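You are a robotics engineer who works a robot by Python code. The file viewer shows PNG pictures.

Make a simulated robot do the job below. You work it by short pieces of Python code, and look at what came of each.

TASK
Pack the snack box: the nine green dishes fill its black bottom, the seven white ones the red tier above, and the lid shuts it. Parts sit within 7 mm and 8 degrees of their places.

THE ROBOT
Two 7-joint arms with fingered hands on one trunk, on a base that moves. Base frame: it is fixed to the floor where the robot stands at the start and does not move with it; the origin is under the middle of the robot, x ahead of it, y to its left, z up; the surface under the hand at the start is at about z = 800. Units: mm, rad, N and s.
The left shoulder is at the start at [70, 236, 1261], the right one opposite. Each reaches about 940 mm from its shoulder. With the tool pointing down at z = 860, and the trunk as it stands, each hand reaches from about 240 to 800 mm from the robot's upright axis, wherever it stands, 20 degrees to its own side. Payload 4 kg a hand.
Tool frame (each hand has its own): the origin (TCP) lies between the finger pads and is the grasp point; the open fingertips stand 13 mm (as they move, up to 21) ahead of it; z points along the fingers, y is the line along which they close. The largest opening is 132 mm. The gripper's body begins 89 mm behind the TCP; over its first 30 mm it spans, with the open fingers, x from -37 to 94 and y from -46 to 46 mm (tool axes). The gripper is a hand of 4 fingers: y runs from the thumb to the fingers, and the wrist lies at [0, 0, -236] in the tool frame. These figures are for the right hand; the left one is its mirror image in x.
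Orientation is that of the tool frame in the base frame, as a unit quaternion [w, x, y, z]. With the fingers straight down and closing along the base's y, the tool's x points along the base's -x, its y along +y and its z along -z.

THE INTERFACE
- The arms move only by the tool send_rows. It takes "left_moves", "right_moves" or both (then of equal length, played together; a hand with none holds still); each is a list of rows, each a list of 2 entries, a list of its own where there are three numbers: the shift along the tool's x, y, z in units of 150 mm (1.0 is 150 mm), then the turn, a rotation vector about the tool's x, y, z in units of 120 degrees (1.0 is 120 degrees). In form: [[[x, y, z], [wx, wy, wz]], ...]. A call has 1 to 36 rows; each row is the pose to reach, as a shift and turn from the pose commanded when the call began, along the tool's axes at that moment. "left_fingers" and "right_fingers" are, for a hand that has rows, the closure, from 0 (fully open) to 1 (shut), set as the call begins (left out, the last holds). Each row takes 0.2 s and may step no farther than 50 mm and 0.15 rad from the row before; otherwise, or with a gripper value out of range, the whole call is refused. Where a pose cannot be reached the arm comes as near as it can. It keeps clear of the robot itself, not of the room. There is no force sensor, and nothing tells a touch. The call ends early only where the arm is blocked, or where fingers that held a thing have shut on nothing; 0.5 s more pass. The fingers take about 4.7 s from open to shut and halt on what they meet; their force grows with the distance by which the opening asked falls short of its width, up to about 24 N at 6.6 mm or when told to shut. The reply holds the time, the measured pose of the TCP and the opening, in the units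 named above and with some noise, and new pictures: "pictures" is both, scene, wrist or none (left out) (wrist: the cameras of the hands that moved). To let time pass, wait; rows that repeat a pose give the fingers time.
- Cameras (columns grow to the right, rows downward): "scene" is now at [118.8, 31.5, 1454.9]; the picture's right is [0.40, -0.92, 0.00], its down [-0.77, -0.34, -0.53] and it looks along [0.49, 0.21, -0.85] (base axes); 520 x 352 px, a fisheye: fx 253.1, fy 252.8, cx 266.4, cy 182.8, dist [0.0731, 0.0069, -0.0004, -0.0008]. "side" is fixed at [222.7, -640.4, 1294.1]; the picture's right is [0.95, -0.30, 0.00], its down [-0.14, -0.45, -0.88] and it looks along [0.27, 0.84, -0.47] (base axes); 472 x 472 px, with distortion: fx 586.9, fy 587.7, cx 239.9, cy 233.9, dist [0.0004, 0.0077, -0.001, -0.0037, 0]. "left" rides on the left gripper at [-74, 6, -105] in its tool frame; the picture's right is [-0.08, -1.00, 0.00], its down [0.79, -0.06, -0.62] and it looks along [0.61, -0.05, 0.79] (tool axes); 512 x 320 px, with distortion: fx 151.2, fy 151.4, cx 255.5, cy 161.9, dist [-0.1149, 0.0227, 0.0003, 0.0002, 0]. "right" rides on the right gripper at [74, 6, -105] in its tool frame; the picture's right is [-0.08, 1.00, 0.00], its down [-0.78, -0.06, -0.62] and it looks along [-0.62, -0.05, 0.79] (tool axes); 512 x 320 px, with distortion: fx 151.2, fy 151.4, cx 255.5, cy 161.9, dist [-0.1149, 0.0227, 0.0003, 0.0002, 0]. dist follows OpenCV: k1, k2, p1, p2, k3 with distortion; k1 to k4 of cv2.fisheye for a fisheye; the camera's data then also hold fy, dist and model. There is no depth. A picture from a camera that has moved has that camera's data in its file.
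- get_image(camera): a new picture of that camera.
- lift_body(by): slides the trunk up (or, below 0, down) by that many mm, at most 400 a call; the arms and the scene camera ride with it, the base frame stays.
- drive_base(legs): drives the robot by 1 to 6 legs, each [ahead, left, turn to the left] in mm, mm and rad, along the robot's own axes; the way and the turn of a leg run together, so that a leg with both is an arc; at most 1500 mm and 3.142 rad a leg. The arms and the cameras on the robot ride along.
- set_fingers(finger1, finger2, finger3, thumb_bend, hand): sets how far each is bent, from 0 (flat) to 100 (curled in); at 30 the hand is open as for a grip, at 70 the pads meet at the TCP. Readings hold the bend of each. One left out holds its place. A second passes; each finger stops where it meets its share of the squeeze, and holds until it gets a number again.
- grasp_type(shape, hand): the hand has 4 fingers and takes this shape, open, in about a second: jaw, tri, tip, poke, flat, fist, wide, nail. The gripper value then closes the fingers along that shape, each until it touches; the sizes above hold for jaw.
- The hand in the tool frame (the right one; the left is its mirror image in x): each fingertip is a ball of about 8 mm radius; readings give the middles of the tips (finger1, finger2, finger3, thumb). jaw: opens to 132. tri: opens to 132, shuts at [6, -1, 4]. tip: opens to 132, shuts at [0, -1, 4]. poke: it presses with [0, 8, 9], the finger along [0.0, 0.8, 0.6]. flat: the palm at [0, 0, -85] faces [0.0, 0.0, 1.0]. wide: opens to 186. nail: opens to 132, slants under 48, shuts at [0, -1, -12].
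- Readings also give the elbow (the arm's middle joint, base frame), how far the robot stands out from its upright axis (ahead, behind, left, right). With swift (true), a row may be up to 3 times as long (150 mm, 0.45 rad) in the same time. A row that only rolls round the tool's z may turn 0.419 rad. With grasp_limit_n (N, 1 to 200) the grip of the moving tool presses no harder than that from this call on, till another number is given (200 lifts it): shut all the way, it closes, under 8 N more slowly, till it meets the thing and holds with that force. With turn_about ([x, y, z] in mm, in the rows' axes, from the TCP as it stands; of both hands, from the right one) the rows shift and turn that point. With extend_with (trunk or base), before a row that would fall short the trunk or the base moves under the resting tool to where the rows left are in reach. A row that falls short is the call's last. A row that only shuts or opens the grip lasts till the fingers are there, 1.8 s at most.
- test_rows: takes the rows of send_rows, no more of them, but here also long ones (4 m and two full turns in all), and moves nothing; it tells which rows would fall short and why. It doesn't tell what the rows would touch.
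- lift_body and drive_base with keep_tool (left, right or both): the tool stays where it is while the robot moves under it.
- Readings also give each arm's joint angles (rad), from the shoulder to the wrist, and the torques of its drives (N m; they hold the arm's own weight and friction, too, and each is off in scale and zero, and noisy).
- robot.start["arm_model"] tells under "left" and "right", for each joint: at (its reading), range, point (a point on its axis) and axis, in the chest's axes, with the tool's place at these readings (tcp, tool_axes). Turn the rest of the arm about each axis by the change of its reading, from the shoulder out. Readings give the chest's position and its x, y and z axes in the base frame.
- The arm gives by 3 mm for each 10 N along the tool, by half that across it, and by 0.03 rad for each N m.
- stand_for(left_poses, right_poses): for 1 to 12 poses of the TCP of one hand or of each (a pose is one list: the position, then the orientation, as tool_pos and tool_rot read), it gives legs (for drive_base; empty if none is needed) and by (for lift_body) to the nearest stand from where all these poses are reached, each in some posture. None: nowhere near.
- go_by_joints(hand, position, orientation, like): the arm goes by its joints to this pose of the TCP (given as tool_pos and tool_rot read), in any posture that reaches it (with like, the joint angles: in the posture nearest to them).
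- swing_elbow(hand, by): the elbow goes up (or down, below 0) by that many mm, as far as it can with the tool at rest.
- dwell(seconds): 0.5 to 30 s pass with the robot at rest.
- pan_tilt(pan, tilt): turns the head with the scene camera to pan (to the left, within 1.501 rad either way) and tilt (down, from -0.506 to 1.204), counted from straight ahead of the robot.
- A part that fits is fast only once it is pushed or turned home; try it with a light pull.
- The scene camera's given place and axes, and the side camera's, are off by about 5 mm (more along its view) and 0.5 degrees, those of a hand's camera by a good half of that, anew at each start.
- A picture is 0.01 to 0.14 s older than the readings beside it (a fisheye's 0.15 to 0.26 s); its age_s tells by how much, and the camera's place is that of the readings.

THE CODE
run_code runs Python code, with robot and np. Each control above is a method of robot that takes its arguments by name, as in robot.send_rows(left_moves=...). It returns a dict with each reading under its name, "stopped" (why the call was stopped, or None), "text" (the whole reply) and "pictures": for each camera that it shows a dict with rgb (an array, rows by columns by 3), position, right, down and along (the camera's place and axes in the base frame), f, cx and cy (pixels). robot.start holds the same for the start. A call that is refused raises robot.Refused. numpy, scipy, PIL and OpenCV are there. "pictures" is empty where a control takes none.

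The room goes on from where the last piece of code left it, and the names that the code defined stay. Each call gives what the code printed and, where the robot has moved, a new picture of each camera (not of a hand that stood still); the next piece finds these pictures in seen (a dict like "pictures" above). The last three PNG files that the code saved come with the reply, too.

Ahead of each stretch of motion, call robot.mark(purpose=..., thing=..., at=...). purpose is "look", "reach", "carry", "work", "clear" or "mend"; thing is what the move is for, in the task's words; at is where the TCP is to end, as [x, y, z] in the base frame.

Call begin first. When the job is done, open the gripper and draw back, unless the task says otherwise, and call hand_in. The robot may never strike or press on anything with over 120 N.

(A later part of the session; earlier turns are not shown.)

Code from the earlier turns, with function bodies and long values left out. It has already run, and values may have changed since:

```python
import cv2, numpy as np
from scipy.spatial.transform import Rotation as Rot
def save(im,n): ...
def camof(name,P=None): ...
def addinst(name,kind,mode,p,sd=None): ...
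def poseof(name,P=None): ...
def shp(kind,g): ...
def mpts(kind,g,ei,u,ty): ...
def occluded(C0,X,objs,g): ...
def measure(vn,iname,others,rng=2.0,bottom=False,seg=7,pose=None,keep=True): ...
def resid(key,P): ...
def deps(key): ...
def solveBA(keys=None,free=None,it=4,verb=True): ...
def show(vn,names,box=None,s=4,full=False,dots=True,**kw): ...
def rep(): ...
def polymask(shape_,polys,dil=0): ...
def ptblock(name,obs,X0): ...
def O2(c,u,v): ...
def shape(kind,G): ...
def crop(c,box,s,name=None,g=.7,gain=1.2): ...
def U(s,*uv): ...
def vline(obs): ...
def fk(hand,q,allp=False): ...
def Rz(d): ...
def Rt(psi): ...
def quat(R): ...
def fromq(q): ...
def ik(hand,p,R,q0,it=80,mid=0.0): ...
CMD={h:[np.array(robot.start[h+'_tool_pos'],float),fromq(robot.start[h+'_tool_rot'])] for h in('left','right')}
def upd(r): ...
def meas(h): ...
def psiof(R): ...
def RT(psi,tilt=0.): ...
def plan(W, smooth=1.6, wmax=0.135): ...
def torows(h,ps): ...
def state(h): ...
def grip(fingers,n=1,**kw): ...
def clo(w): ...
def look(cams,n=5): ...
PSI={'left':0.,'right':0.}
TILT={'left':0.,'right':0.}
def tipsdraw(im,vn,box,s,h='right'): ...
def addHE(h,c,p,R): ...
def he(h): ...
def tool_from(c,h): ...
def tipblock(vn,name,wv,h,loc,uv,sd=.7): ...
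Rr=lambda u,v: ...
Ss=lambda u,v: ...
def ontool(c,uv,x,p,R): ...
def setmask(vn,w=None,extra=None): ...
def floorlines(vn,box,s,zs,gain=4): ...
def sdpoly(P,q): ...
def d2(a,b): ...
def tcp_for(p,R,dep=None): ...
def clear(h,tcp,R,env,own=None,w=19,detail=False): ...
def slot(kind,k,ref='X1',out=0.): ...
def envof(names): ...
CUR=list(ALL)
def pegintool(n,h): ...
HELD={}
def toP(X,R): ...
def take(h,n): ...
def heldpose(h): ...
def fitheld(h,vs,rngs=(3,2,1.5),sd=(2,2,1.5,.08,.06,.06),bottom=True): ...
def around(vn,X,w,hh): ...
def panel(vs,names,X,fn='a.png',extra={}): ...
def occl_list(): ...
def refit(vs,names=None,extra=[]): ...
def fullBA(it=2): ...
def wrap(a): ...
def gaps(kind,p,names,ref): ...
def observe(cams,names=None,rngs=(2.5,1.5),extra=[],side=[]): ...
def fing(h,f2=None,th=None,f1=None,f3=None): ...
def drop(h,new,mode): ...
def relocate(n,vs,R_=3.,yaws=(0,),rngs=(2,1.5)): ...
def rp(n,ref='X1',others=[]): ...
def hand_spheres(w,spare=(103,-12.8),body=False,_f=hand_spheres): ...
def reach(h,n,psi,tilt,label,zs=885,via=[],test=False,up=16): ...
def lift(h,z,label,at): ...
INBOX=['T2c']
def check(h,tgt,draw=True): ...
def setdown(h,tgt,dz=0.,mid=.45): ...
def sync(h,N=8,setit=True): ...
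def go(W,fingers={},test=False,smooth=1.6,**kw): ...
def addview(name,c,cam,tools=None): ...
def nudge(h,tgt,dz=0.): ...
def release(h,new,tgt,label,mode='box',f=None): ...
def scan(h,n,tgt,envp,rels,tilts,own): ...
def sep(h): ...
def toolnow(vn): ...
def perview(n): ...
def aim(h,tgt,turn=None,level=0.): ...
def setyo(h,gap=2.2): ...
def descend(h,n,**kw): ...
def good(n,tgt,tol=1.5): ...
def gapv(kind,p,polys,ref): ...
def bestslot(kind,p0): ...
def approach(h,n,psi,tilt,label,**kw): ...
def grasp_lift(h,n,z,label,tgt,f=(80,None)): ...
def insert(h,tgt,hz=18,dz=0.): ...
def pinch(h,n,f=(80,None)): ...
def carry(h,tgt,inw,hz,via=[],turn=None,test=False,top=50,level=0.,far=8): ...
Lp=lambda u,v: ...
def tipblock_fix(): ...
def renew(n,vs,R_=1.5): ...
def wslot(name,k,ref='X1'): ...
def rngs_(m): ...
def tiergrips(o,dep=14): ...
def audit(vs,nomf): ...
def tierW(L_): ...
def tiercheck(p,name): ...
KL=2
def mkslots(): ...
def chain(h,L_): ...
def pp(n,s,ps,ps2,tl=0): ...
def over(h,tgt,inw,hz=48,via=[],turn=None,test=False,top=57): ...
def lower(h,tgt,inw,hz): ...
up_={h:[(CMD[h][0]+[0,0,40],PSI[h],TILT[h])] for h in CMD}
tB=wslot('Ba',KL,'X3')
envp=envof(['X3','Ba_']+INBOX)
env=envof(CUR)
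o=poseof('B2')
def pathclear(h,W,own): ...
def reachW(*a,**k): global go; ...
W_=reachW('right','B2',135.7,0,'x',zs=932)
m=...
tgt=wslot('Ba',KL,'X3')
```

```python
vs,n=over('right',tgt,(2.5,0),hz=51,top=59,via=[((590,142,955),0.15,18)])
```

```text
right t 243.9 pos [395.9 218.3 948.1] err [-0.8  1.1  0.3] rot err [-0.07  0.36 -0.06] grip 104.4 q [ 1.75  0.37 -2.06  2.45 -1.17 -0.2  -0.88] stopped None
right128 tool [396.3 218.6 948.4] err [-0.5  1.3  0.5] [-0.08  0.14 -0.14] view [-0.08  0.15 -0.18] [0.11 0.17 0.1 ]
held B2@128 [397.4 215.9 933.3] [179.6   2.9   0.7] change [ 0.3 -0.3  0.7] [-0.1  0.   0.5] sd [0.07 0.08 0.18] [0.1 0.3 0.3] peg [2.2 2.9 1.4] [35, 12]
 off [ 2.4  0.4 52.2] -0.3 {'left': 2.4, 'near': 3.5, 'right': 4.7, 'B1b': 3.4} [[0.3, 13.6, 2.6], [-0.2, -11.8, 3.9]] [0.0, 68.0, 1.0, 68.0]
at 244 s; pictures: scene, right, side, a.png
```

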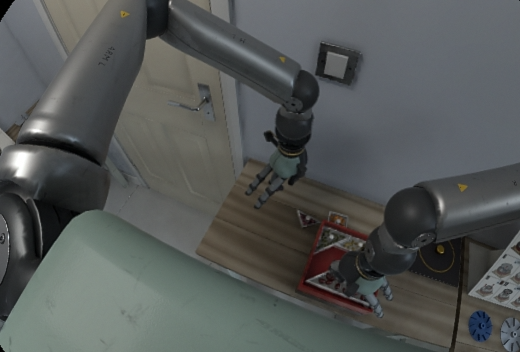

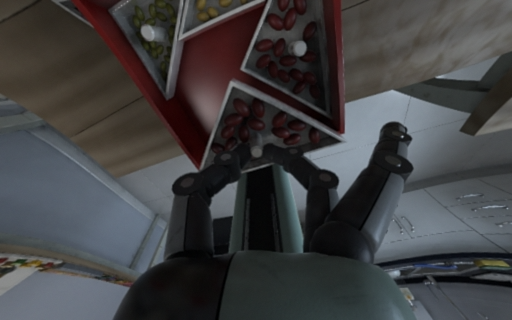

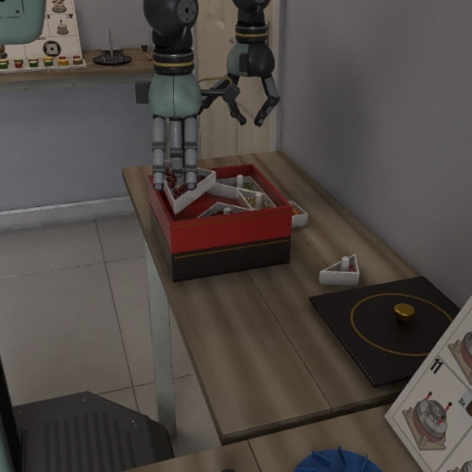

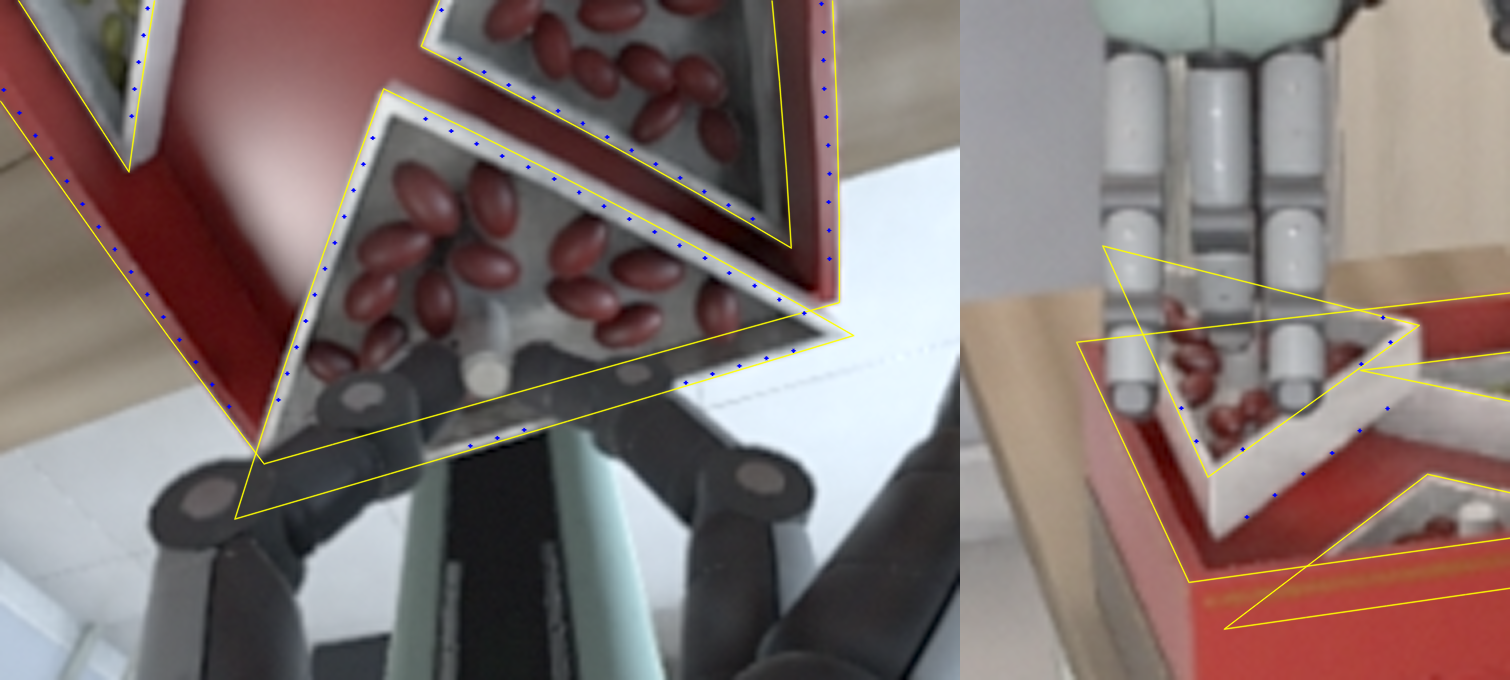

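```python
H_=dict(HELD['right'])
vs,n=lower('right',tgt,(1.2,0),13)
o=poseof(n);dr=np.degrees(np.linalg.norm(Rot.from_matrix(H_['R'].T@HELD['right']['R']).as_rotvec()));print(dr)
if abs(o[2]-tgt[2]-13)<2.2 and dr<2.5:
    vs,n=setdown('right',tgt,dz=0.2);print(good(n,tgt))
```

```text
right t 246.1 pos [396.2 216.1 908.9] err [ 0.5 -0.2  0.3] rot err [ 0.08 -0.24  0.17] grip 104.4 q [ 1.65  0.36 -2.12  2.39 -1.14 -0.32 -0.96] stopped None
right129 tool [395.6 216.8 909.2] err [-0.1  0.5  0.6] [ 0.08 -0.1  -0.06] view [-0.18  0.8  -0.52] [-0.03  0.09  0.06]
held B2@129 [396.6 214.3 893.9] [-179.8    2.6    0.1] change [-0.2  0.1 -0.2] [ 0.1 -0.5 -0.4] sd [0.07 0.08 0.18] [0.1 0.3 0.3] peg [1.8 2.7 1.6] [35, 3]
 off [ 1.5 -1.3 12.9] 0.2 {'left': 4.4, 'near': 3.0, 'right': 2.6, 'B1b': 2.8} [[0.3, 13.6, 2.6], [-0.2, -11.8, 3.9]] [0.0, 68.0, 1.0, 68.0]
0.6446013333049205
right t 247.3 pos [394.2 217.  895.1] err [ 0.  -0.  -0.7] rot err [ 0.08 -0.24  0.39] grip 104.4 q [ 1.62  0.36 -2.14  2.37 -1.13 -0.36 -0.98] stopped None
right130 tool [394.8 216.6 896.5] err [ 0.7 -0.5  0.6] [ 0.16 -0.08  0.19] view [ 0.04  0.22 -0.72] [0.08 0.04 0.01]
held B2@130 [395.9 213.6 881.2] [-180.1    1.4    0.7] change [ 0.  -0.5  0. ] [-0.3 -1.3  0.6] sd [0.12 0.13 1.26] [0.2 1.4 1.7] peg [2.  2.9 1.6] [27, 1]
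 off [ 0.8 -2.   0.2] -0.1 {'left': 5.1, 'near': 2.3, 'right': 1.8, 'B1b': 2.8} [[0.3, 13.6, 2.6], [-0.2, -11.8, 3.9]] [0.0, 68.0, 1.0, 68.0]
False
at 247 s; pictures: scene, right, side, a.png
```

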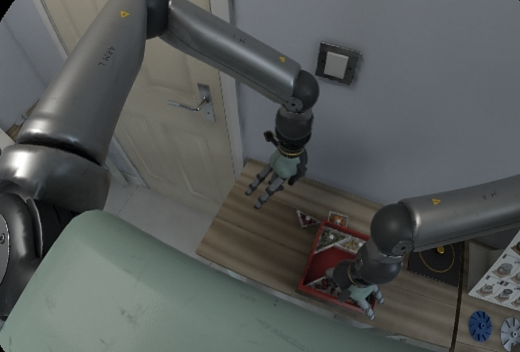

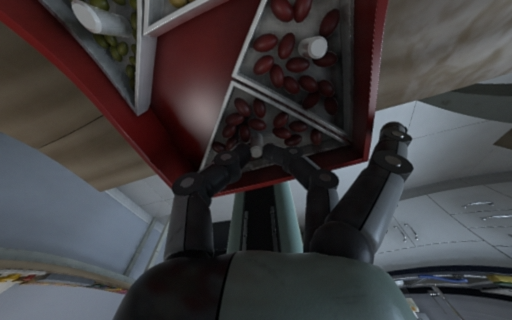

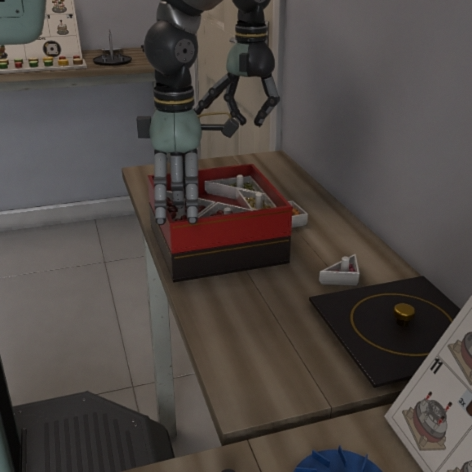

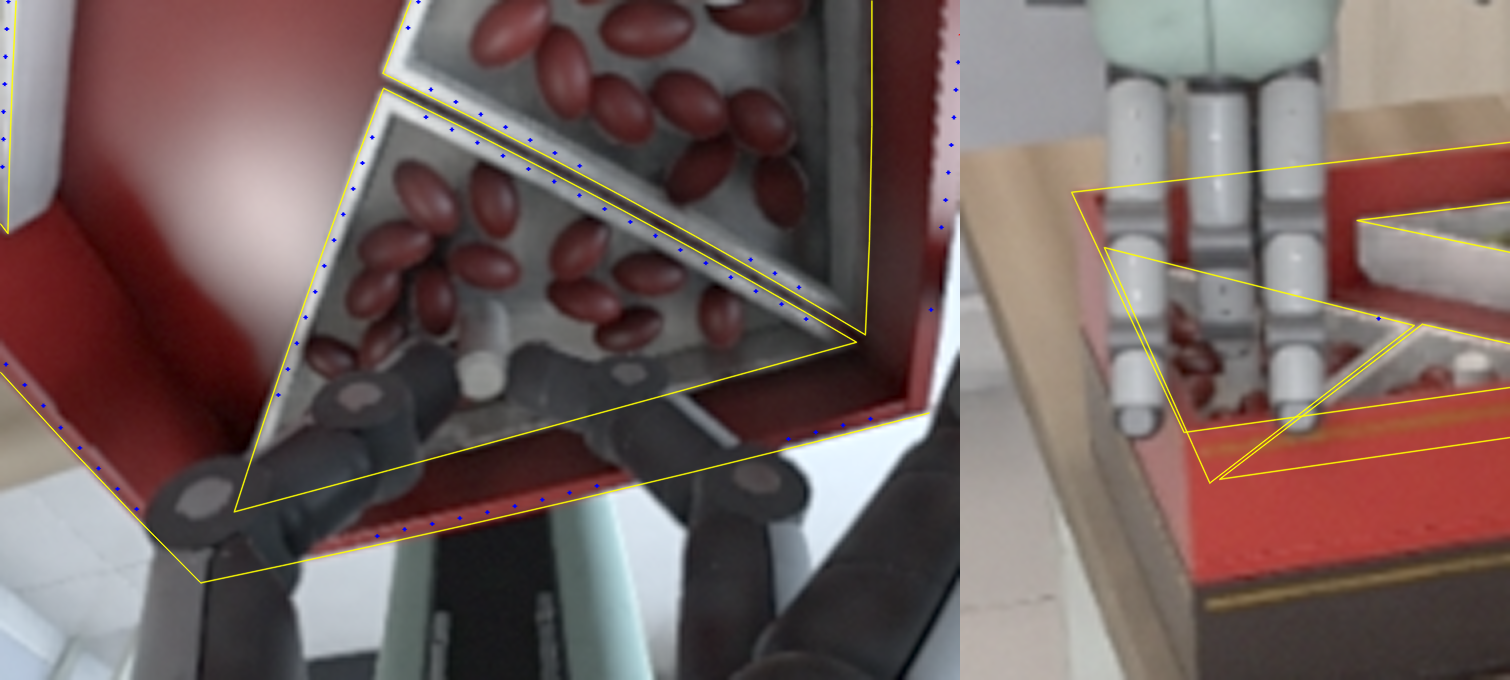

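```python
vs=release('right','B2a',tgt,'white big triangle dish',mode='tier',f=(63.7,66.4))
tS=wslot('Sw',KL,'X3');envp=envof(['X3','Sw_']+INBOX);env=envof(CUR);o=poseof('S1')
for rel in (354,356,358,0,2,4):
    row=[]
    for t in (-4,0,4):
        b=RT(np.degrees(tS[3])+rel,t);a=RT(np.degrees(o[3])+rel,t)
        row.append('%4.1f %s%d'%clear('right',tcp_for(tS,b),b,envp,'Sw_')+'/%4.1f %s%d'%clear('right',tcp_for(o,a),a,env,'S1'))
    print(rel,'   '.join(row))
print(o,np.degrees(o[3]))
W_=reachW('right','S1',112,0,'x',zs=934);print([(w[0].round(),w[1:]) for w in W_['right']])
m=pathclear('right',W_['right'],'S1')
```

```text
fingers [0.0, 64.0, 1.0, 66.0] [[22.9, 103.8, -13.3], [0.3, 19.3, 4.5], [-22.8, 103.5, -13.0], [-0.2, -16.5, 3.2]] pos [393.8, 217.4, 894.6] None
right131 tool [394.5 217.  895.9] err [ 0.4 -0.1  0.1] [ 0.18 -0.09  0.16] view [-0.01  0.07 -0.66] [0.07 0.04 0.01]
score 32.3
PLACED B2a off [ 0.9 -2.1  0. ] -0.1 {'left': 5.4, 'near': 2.6, 'right': 1.4, 'B1b': 2.3} peg [2.3 3.  1.2]
354  4.3 X30/23.7 wall1    3.5 X30/24.0 wall1    2.6 X30/24.4 wall1
356  4.3 X30/23.8 wall1    4.3 X30/24.2 wall1    3.7 X30/24.6 wall1
358  4.2 X30/24.0 wall1    4.3 X30/24.4 wall1    4.3 X30/24.8 wall1
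0  4.3 X30/24.2 wall1    4.3 X30/24.6 wall1    4.3 X30/25.0 wall1
2  4.3 X30/24.4 wall1    4.3 X30/24.8 wall1    3.6 X31/25.3 wall1
4  4.3 X31/24.6 wall1    3.5 X31/25.1 wall1    2.7 X31/25.6 wall1
[613.6542019   49.85493184 822.65860303   1.96679374   0.           0.        ] 112.68898046167995
19 rows every row is in reach
[(array([394., 217., 912.]), (np.float64(165.24604170958693), np.float64(0.0), 9)), (array([394., 217., 928.]), (np.float64(165.24604170958693), np.float64(0.0), 20)), (array([610.,  54., 934.]), (112, 0, 38)), (array([615.,  50., 857.]), (112, 0, 16)), (array([615.,  50., 837.]), (112, 0, 8))]
5X32 12X32 21X30 32X33 29B1b0 22B1b0 17X30 17X31 29X31 34wall1 27wall1 26wall1 25wall1 25wall1 25wall1 24wall1 24wall1 24wall1 24wall1
at 248 s; pictures: scene, right, side, a.png
```

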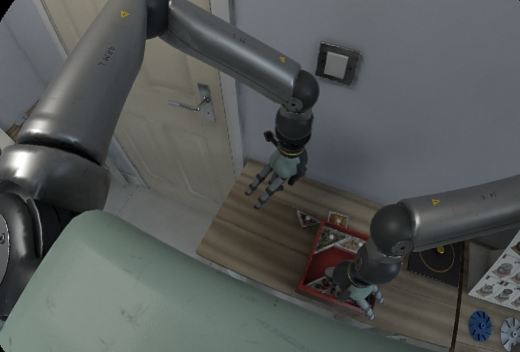

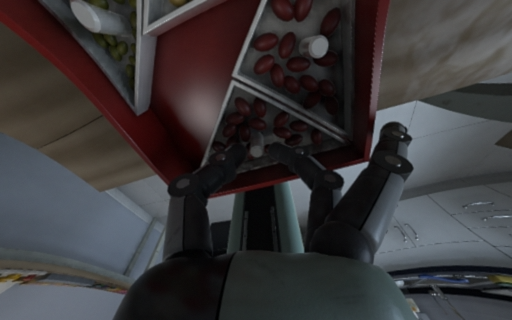

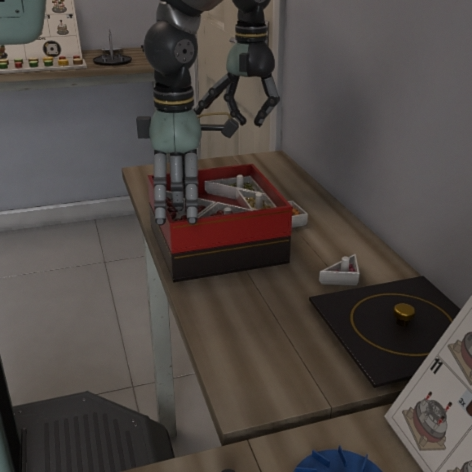

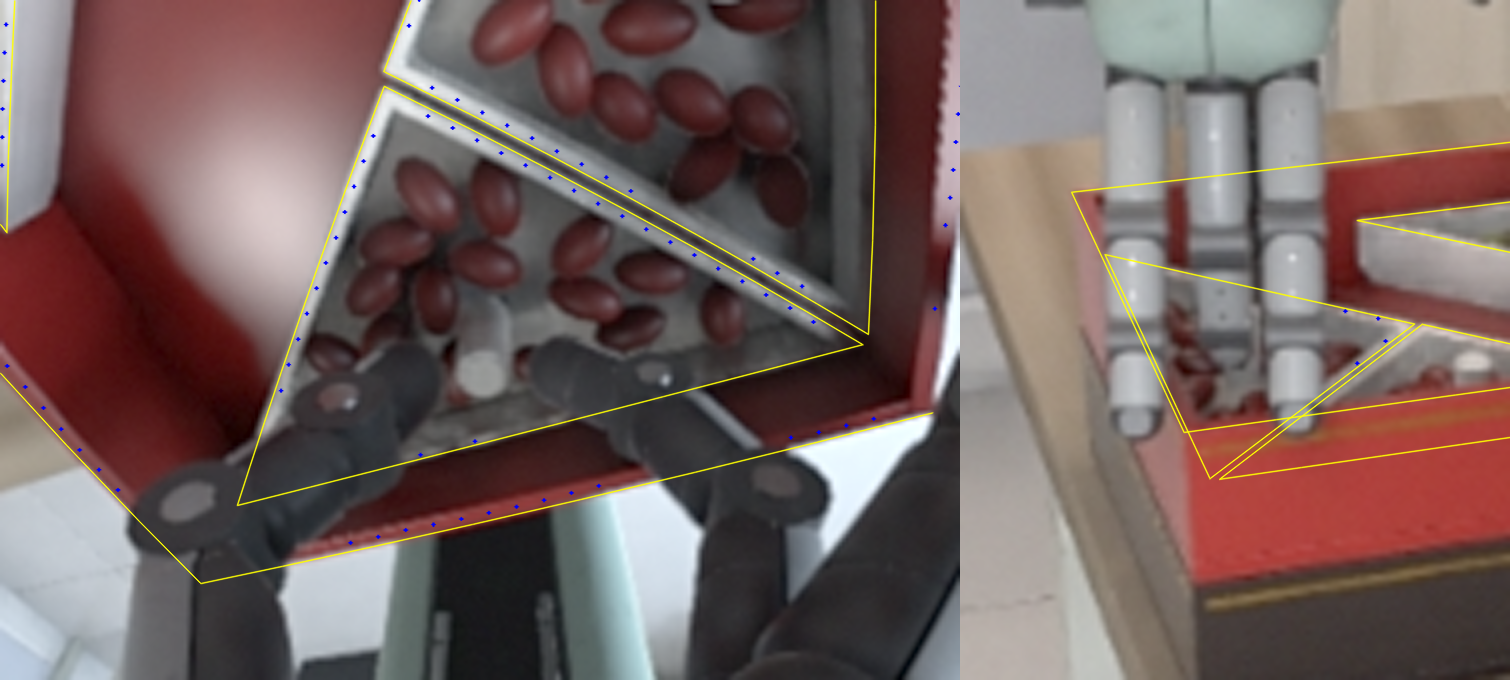

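```python
DEP=3.2
ok=approach('right','S1',112,0,'white small triangle dish',zs=934);print(ok)
vs=observe(['side']);save(show(vs[0],['S1'],box=(290,200,400,300),s=9),'a.png')
```

```text
right t 251.9 pos [614.1  50.3 856.7] err [-0.3  0.1 -1.1] rot err [0.06 0.1  0.02] grip 108.6 q [ 1.6   0.74 -2.13  1.7  -1.03 -0.04 -1.02] stopped None
right132 tool [614.6  49.1 857.6] err [ 0.2 -1.1 -0.2] [ 0.16 -0.08 -0.04] view [ 0.19  0.94 -0.43] [-0.07  0.06 -0.06]
[613.65  49.85 822.66   1.97] [-1.   0.7 21.2]
right t 253.2 pos [613.6  51.6 837. ] err [-0.6  0.4 -0.9] rot err [0.   0.   0.02] grip 108.4 q [ 1.56  0.73 -2.14  1.66 -1.   -0.06 -1.04] stopped None
right133 tool [613.9  49.9 837.5] err [-0.3 -1.3 -0.4] [-0.   -0.03 -0.11] view [-0.87 -0.07  0.68] [0.08 0.12 0.04]
 peg [-0.   0.2  1.2] [[-0.6, 20.2, 4.9], [-0.2, -16.5, 3.2]]
True
at 253 s; pictures: scene, right, side, b.png, a.png
```

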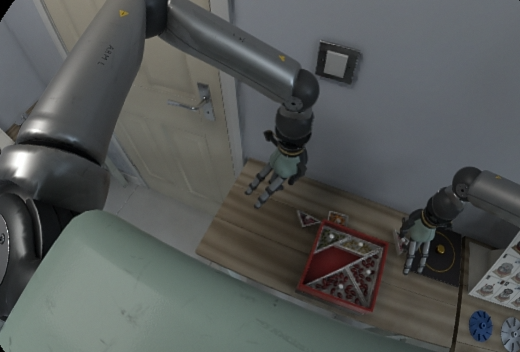

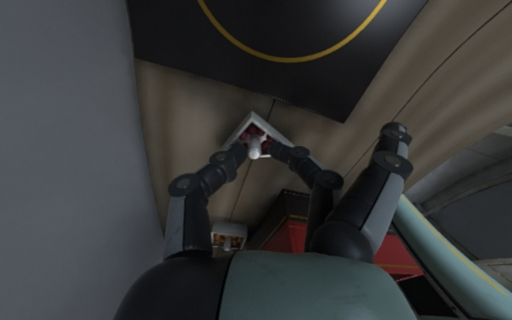

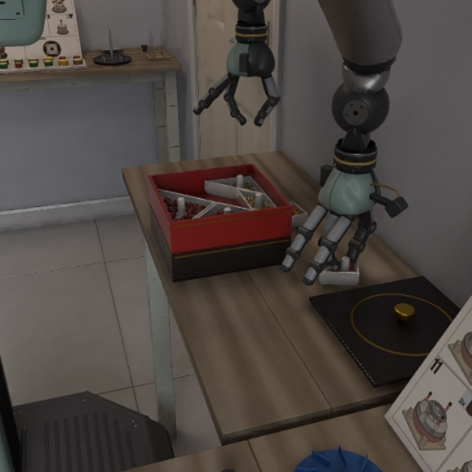

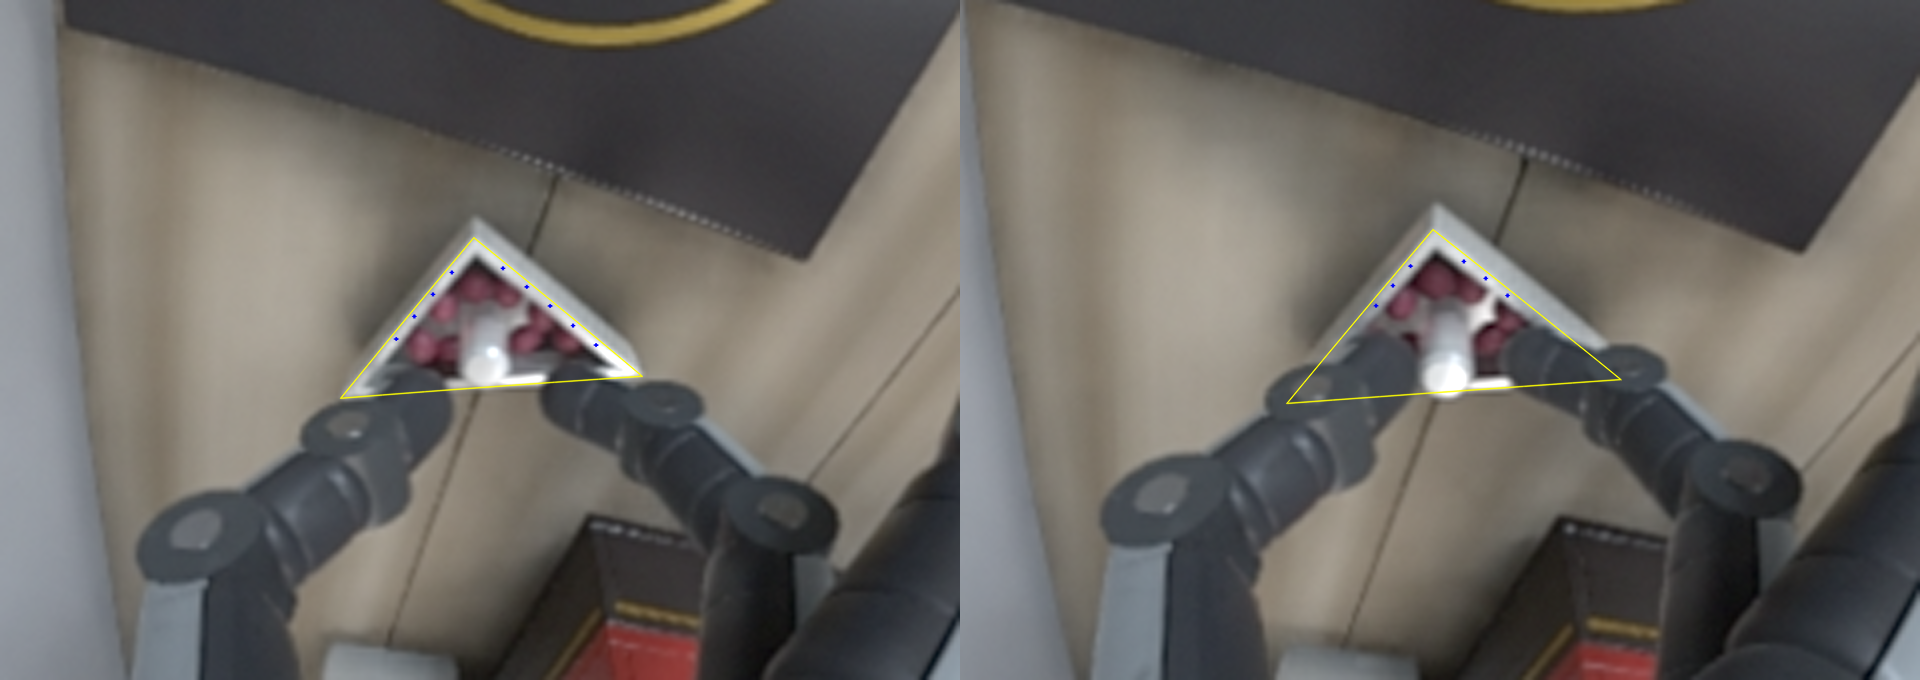

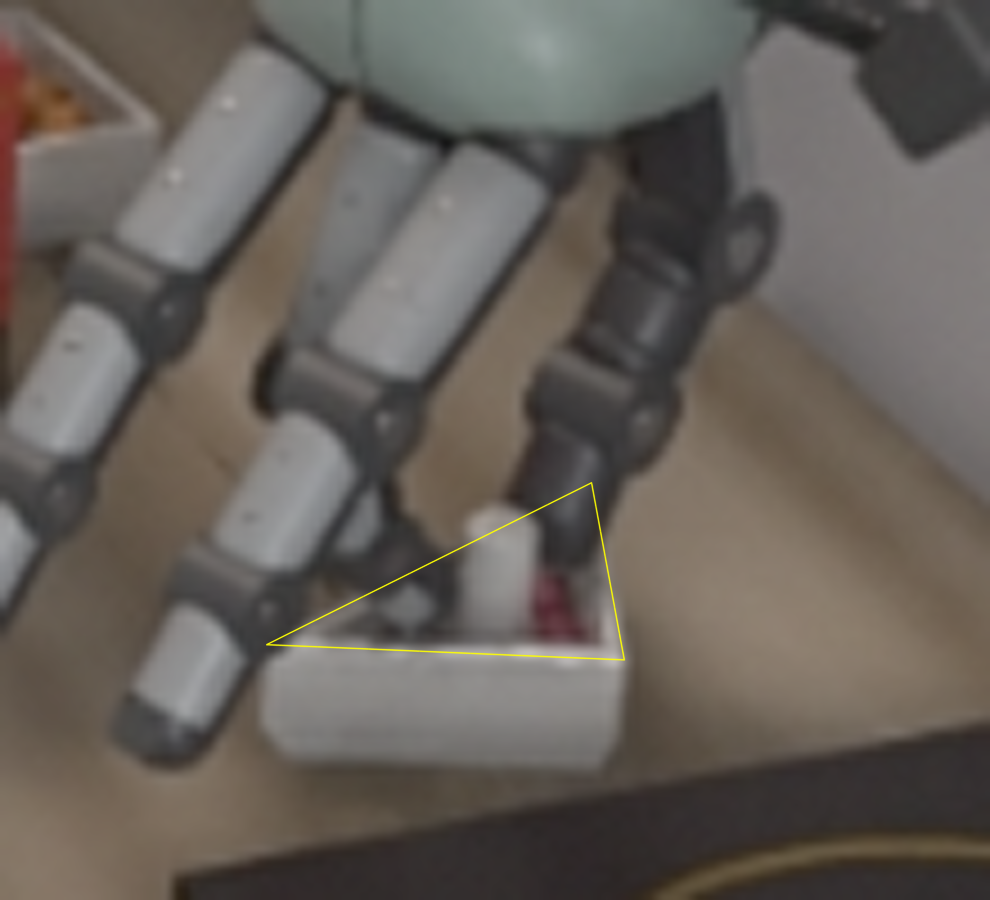

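```python
tgt=wslot('Sw',KL,'X3')
print(grasp_lift('right','S1',945,'white small triangle dish',tgt,f=(80,67.9)))
print(gaps('S',tgt,INBOX,'X3'))
carry('right',tgt,(2.2,-2.2),28,via=[((585,85,951),0.15,20)],top=51,far=8,test=True)
```

```text
fingers [0.0, 69.0, 1.0, 69.0] [[22.9, 103.8, -13.3], [0.3, 12.3, 3.3], [-22.8, 103.5, -13.0], [-0.2, -15.0, 5.4]] pos [613.7, 51.6, 837.1] None
fingers [0.0, 70.0, 1.0, 67.0] [[22.9, 103.8, -13.3], [0.1, 10.2, 3.7], [-22.8, 103.5, -13.0], [0.4, -15.5, 3.4]] pos [613.7, 51.5, 836.9] None
right135 tool [613.5  49.4 837.5] err [-0.6 -1.8 -0.4] [ 0.03 -0.07 -0.22] view [-0.17 -0.3   0.39] [0.06 0.03 0.09]
 sep 25.7
held S1@135 [614.1  49.9 823.1] [111.1   0.5   0.2] change [ 0.3 -0.   0.5] [-1.5  0.5  0.2] sd [0.16 0.18 0.27] [0.8 0.8 0.8] peg [-0.1 -0.8  0.7] [7, 8]
right t 257.6 pos [613.3  50.5 944.3] err [-0.9 -0.7 -0.7] rot err [0.   0.   0.02] grip 107.8 q [ 1.76  0.8  -2.07  1.82 -1.19  0.04 -0.96] stopped None
right136 tool [613.7  50.4 944.8] err [-0.5 -0.9 -0.2] [ 0.11  0.04 -0.18] view [-0.23  0.02 -0.43] [-0.03  0.06  0.06]
[[0.1, 10.2, 3.7], [0.4, -16.4, 4.8]]
held S1@136 [613.6  51.1 929.8] [110.7  -0.1   3.9] change [-0.6  0.2 -0.6] [-0.4 -0.6  3.6] sd [0.23 0.23 0.43] [1.1 1.4 1.1] peg [-0.4 -1.1  1.3] [5, 7]
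 sep 26.6
True
{'left': 1.8, 'near': 3.4, 'Mc': 4.4, 'B2a': 3.0}
17 rows every row is in reach
at 258 s; pictures: scene, right, side, a.png
```

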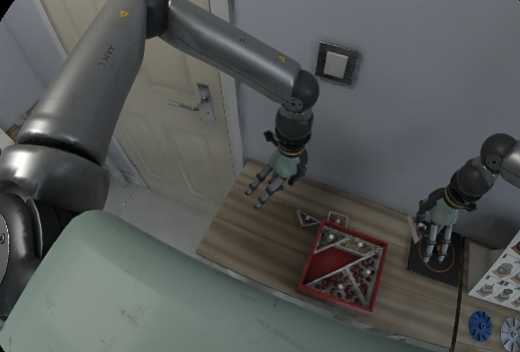

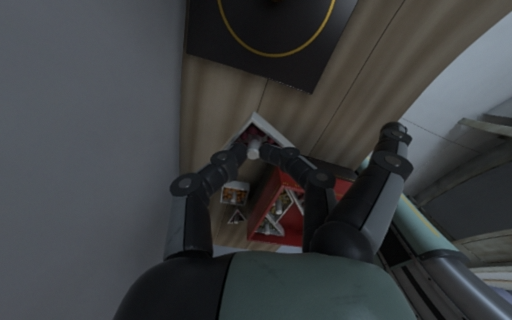

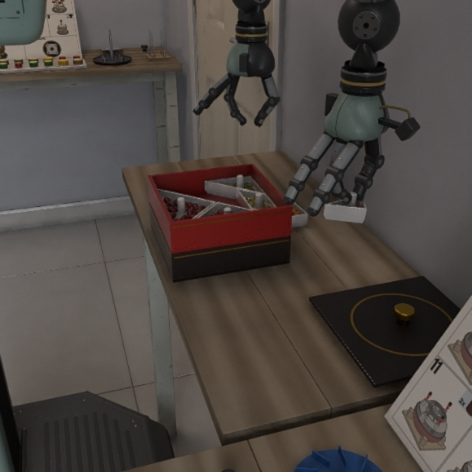

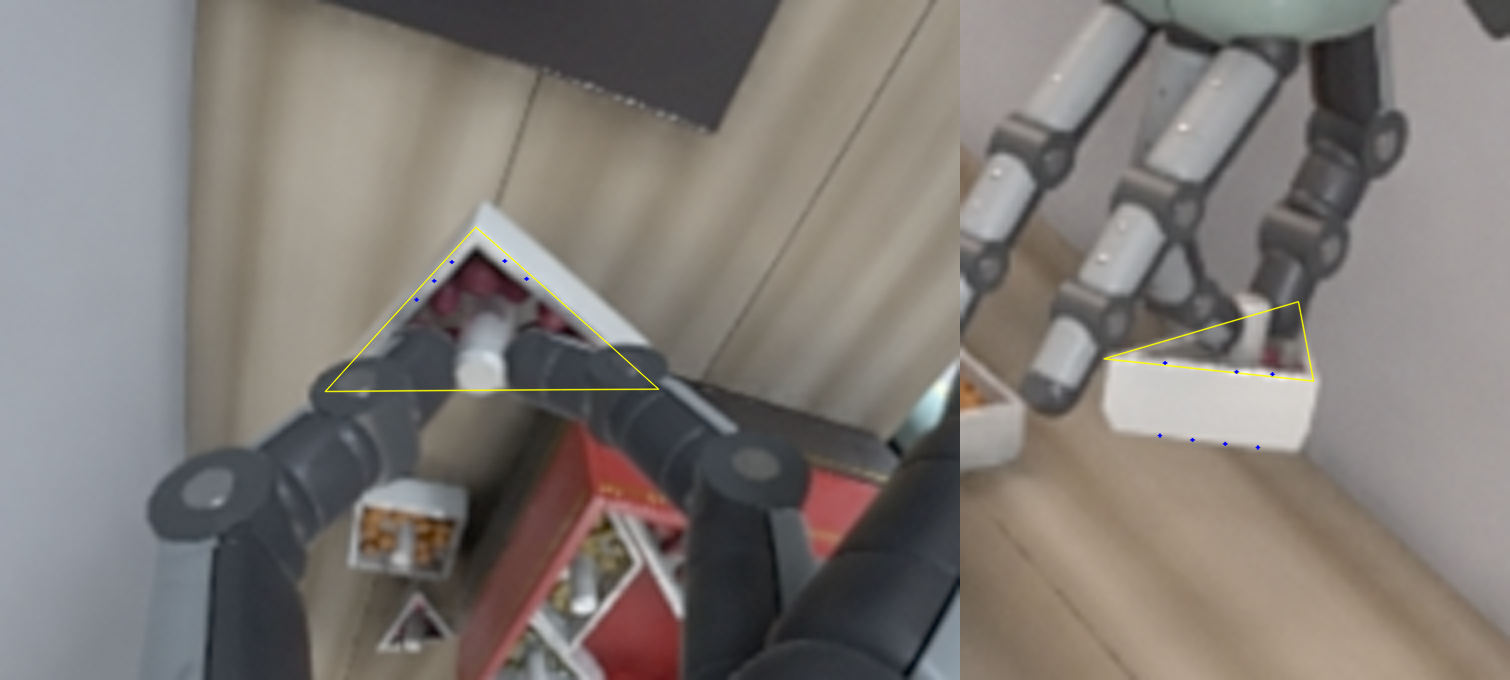

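```python
vs,n=carry('right',tgt,(2.8,-2.8),30,via=[((590,76,953),0.12,16)],top=53,far=9)
```

```text
right t 260.9 pos [414.5 286.1 926.9] err [ 1.1 -0.6  0.9] rot err [-0.    0.32 -0.08] grip 107.8 q [ 1.62  0.19 -1.97  2.24 -1.23 -0.2   0.41] stopped None
right137 tool [414.7 285.6 926.1] err [ 1.2 -1.1  0.2] [ 0.05  0.17 -0.07] view [-0.6  -2.48  0.11] [-0.07  0.27 -0.02]
held S1@137 [415.1 286.2 910.5] [89.6  0.8  5.4] change [ 0.2 -0.  -0.6] [-0.4 -0.4  1.5] sd [0.26 0.23 0.31] [1.1 1.2 1.2] peg [-0.4 -1.7  2. ] [5, 8]
 off [ 4.9 -4.2 29.5] -0.3 {'left': 5.6, 'near': 7.5, 'Mc': 4.4, 'B2a': 2.9} [[0.1, 10.2, 3.7], [0.4, -16.4, 4.8]] [0.0, 70.0, 1.0, 68.0]
at 261 s; pictures: scene, right, side, a.png
```

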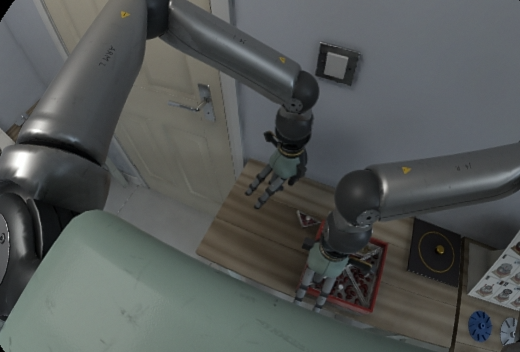

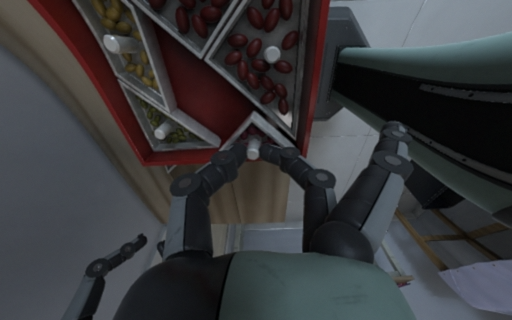

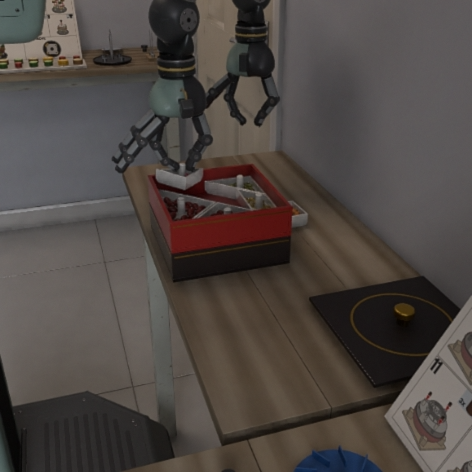

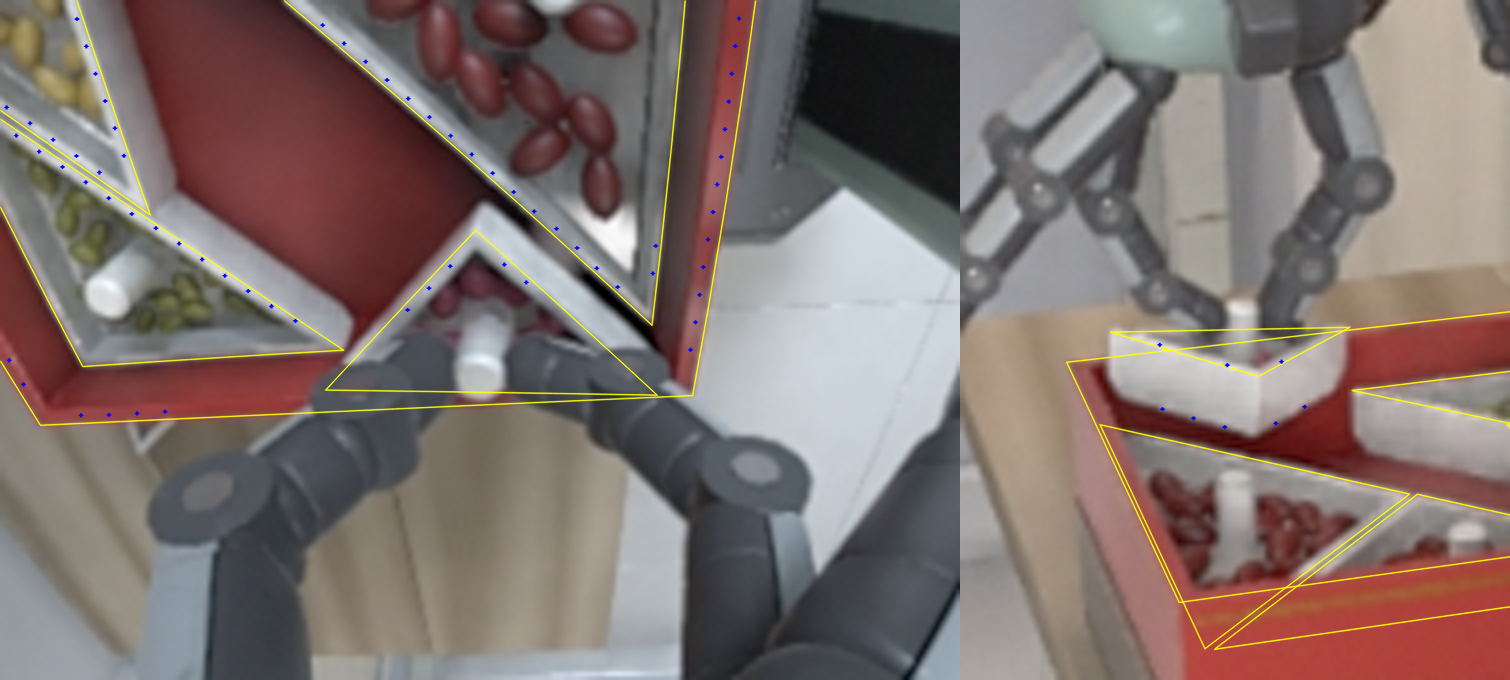

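```python
t2=tgt.copy();t2[:2]+=[-1.1,-0.2]
vs,n,ok=insert('right',t2,dz=0.1);print(ok)
```

```text
right t 262.4 pos [407.9 290.4 913.9] err [-0.6 -0.1 -0.5] rot err [-0.08  0.08  0.23] grip 107.8 q [ 1.6   0.18 -1.98  2.23 -1.23 -0.22  0.4 ] stopped None
right138 tool [409.1 289.3 915.3] err [ 0.6 -1.2  0.9] [0.13 0.21 0.07] view [-0.81 -1.32 -0.69] [-0.09  0.08 -0.05]
held S1@138 [409.3 289.9 899.6] [90.8 -0.2  4.2] change [-0.2 -0.1 -0. ] [ 0.7 -1.  -1.3] sd [0.31 0.34 0.63] [1.  1.7 2.9] peg [-0.6 -1.2  2. ] [7, 2]
 off [ 0.3 -0.3 18.6] 0.8 {'left': 1.8, 'near': 1.7, 'Mc': 5.9, 'B2a': 1.1} [[0.1, 10.2, 3.7], [0.4, -16.4, 4.8]] [0.0, 70.0, 1.0, 68.0]
right t 263.6 pos [408.7 290.6 896.3] err [-0.1 -0.2  0.4] rot err [ 0.24 -0.08  0.16] grip 107.8 q [ 1.56  0.17 -2.02  2.2  -1.21 -0.28  0.39] stopped None
right139 tool [408.4 289.8 896. ] err [-0.4 -0.9  0.2] [ 0.36 -0.14  0.07] view [-1.72 -0.58 -1.29] [-0.11  0.05 -0.03]
held S1@139 [409.  290.7 880.4] [91.3  0.6  2.2] change [0.2 0.2 0. ] [ 1.1  0.5 -1.7] sd [0.22 0.24 0.66] [0.8 2.2 1.8] peg [-0.7 -1.   1.9] [7, 3]
 off [-0.   0.4 -0.6] 1.4 {'left': 0.4, 'near': 1.5, 'Mc': 6.8, 'B2a': 1.4} [[0.1, 10.2, 3.7], [-0.2, -14.7, 5.2]] [0.0, 70.0, 1.0, 68.0]
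True
at 264 s; pictures: scene, right, side, a.png
```

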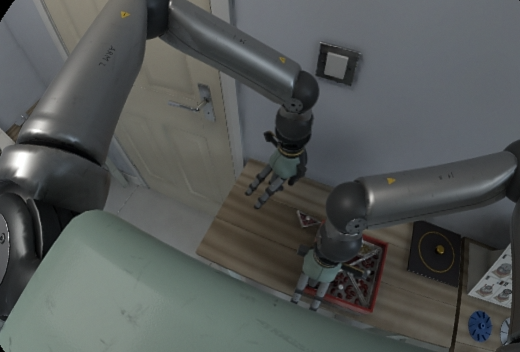

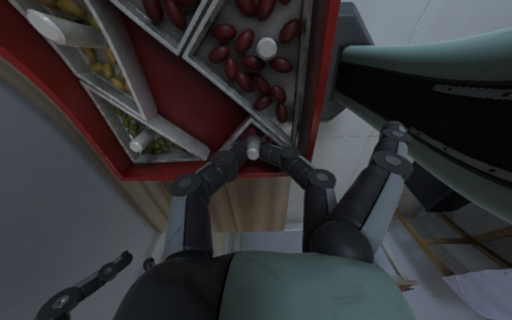

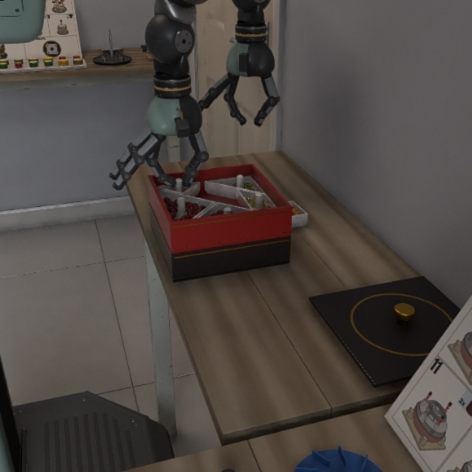

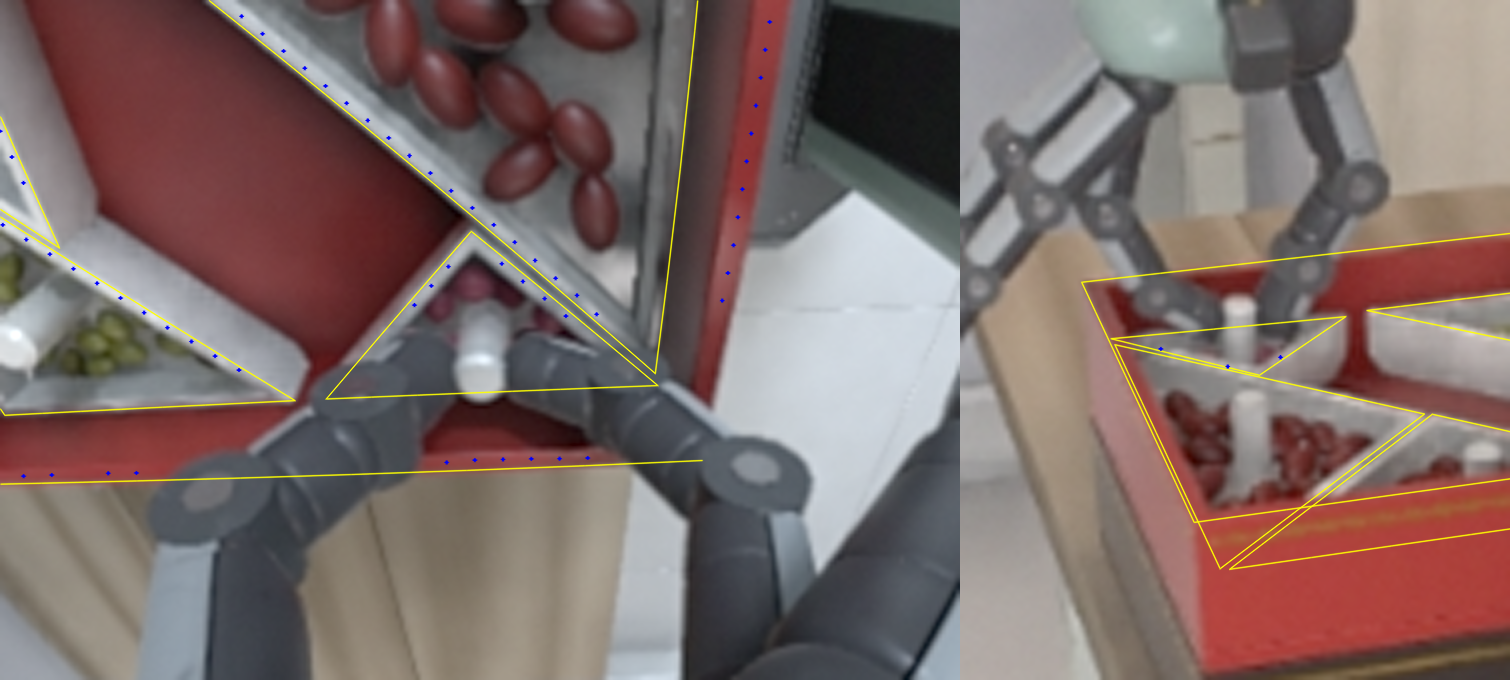

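```python
vs=release('right','S1a',tgt,'white small triangle dish',mode='tier',f=(64.5,66.4))
```

```text
fingers [0.0, 64.0, 1.0, 66.0] [[22.9, 103.8, -13.3], [-0.1, 17.6, 3.9], [-22.8, 103.5, -13.0], [-0.3, -19.9, 3.7]] pos [407.6, 290.5, 894.8] None
right140 tool [408.9 289.6 896. ] err [ 0.1 -1.1  0.2] [ 0.35 -0.17  0.11] view [-1.72 -0.59 -1.41] [-0.12  0.06 -0.04]
score 7.8
PLACED S1a off [ 1.2 -1.5  0. ] -0.3 {'left': 3.0, 'near': 4.7, 'Mc': 4.4, 'B2a': 2.8} peg [ 0.7 -2.3  1.3]
at 265 s; pictures: scene, side, a.png
```

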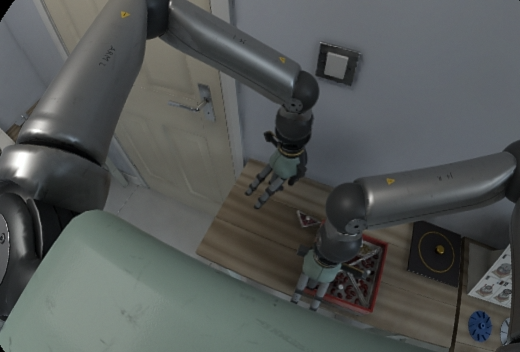

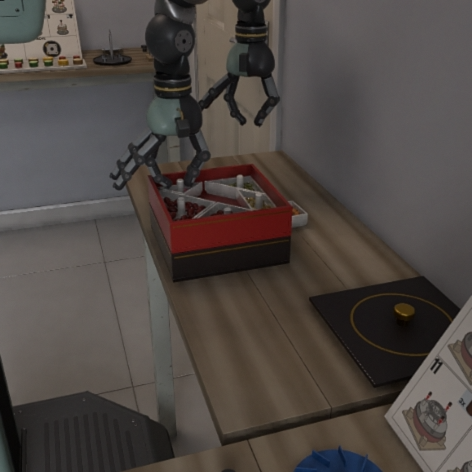

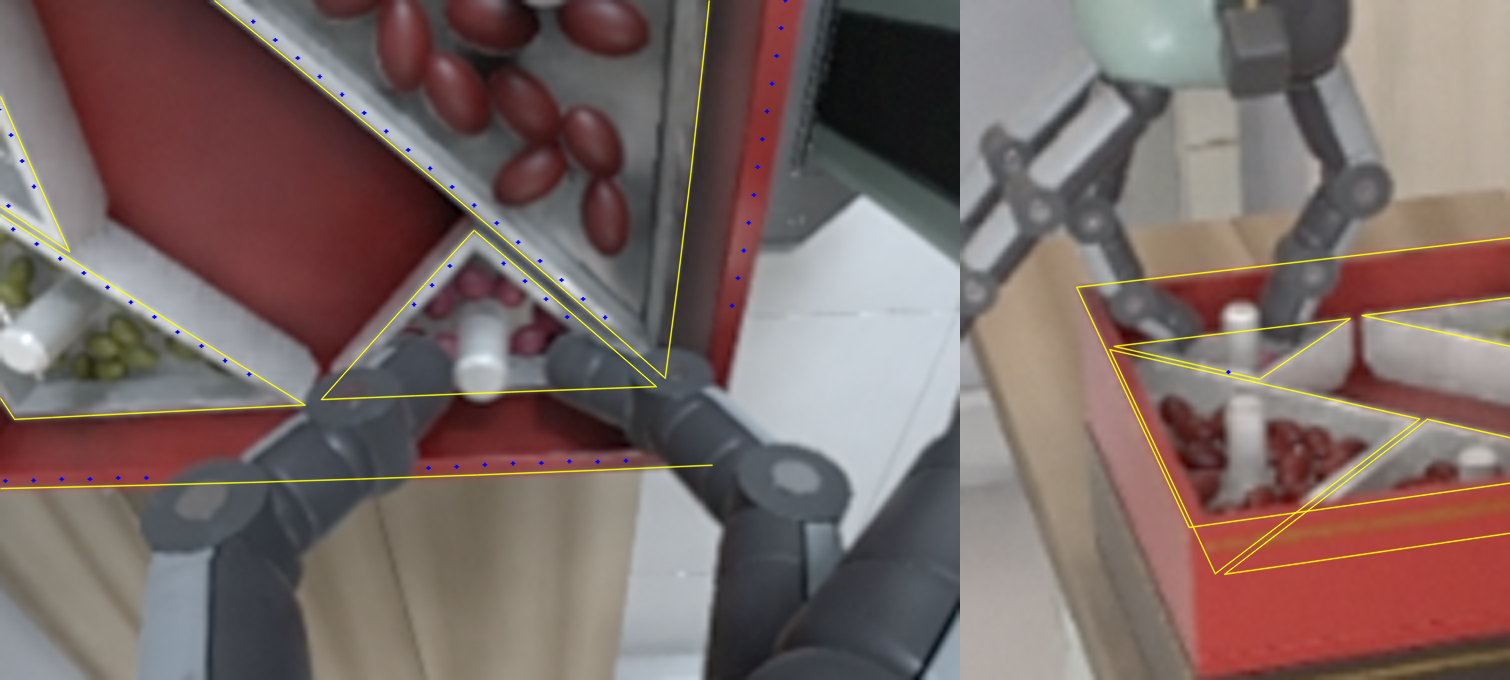

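```python
robot.mark(purpose='reach',thing='lid',at=[630,-92,822])
c=CMD['right'][0];ps=PSI['right']
W_={'right':[(c+[0,0,15],ps,0,7),(c+[0,0,38],ps,0,18),(np.array([570,20,932.]),ps,0,38),(np.array([628,-88,885.]),90,0,28)]}
m=pathclear('right',W_['right'],'S1a')
go(W_)
vs=observe(['right','scene','side','left'])
renew('S1a',vs[1:3]+['right140'])
for m in list(INBOX): rp(m,'X3',INBOX)
save(show(vs[1],['X3']+INBOX,box=(285,205,405,320),s=8),'a.png')
save(show(vs[0],[],s=3),'b.png')
```

```text
3X30 5X31 7X31 20X31 40X31 37B2a0 37X32 27B1b0 20X31 23X31 45X33 42wall1 36wall1 32wall1 26poster5 19poster5 13poster5 11poster5
right t 269.6 pos [628.3 -86.9 885.3] err [0.3 1.1 0.3] rot err [-0.08  0.08  0.  ] grip 109.1 q [ 1.67  0.96 -2.15  1.56 -1.07  0.06 -0.98] stopped None
right141 tool [628.7 -88.6 885.1] err [ 0.7 -0.6  0.1] [ 0.05  0.07 -0.33] view [-0.46  0.59  0.24] [-0.03 -0.05  0.05]
left141 tool [589.8 438.6 944.1] err [-0.2 -1.4 -0.9] [ 0.04 -0.13 -0.29] view [-0.39 -0.2   0.84] [ 0.1  -0.02  0.08]
S1b [411.3 288.9 881. ] [89.6  0.   0. ] {'left': 3.0, 'near': 4.7, 'Mc': 4.4, 'B2a': 2.8}
Mc [515.5 275.3 881. ] [-134.9    0.     0. ] {'far': 1.1, 'left': 1.8, 'Ra': 1.7, 'S1b': 4.4}
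B1b [456.7 154.1 881. ] [-89.9   0.    0. ] {'far': 1.6, 'near': 5.2, 'right': 0.2, 'Ra': 1.0, 'B2a': 2.4}
Ra [522.3 193.1 881. ] [89.1  0.   0. ] {'far': 1.6, 'right': 3.2, 'Mc': 1.7, 'B1b': 1.0}
B2a [395.9 213.5 881. ] [179.9   0.    0. ] {'left': 5.5, 'near': 2.6, 'right': 1.4, 'B1b': 2.4, 'S1b': 2.8}
S1b [411.3 288.9 881. ] [89.6  0.   0. ] {'left': 3.0, 'near': 4.7, 'Mc': 4.4, 'B2a': 2.8}
at 270 s; pictures: scene, right, side, a.png, b.png
```

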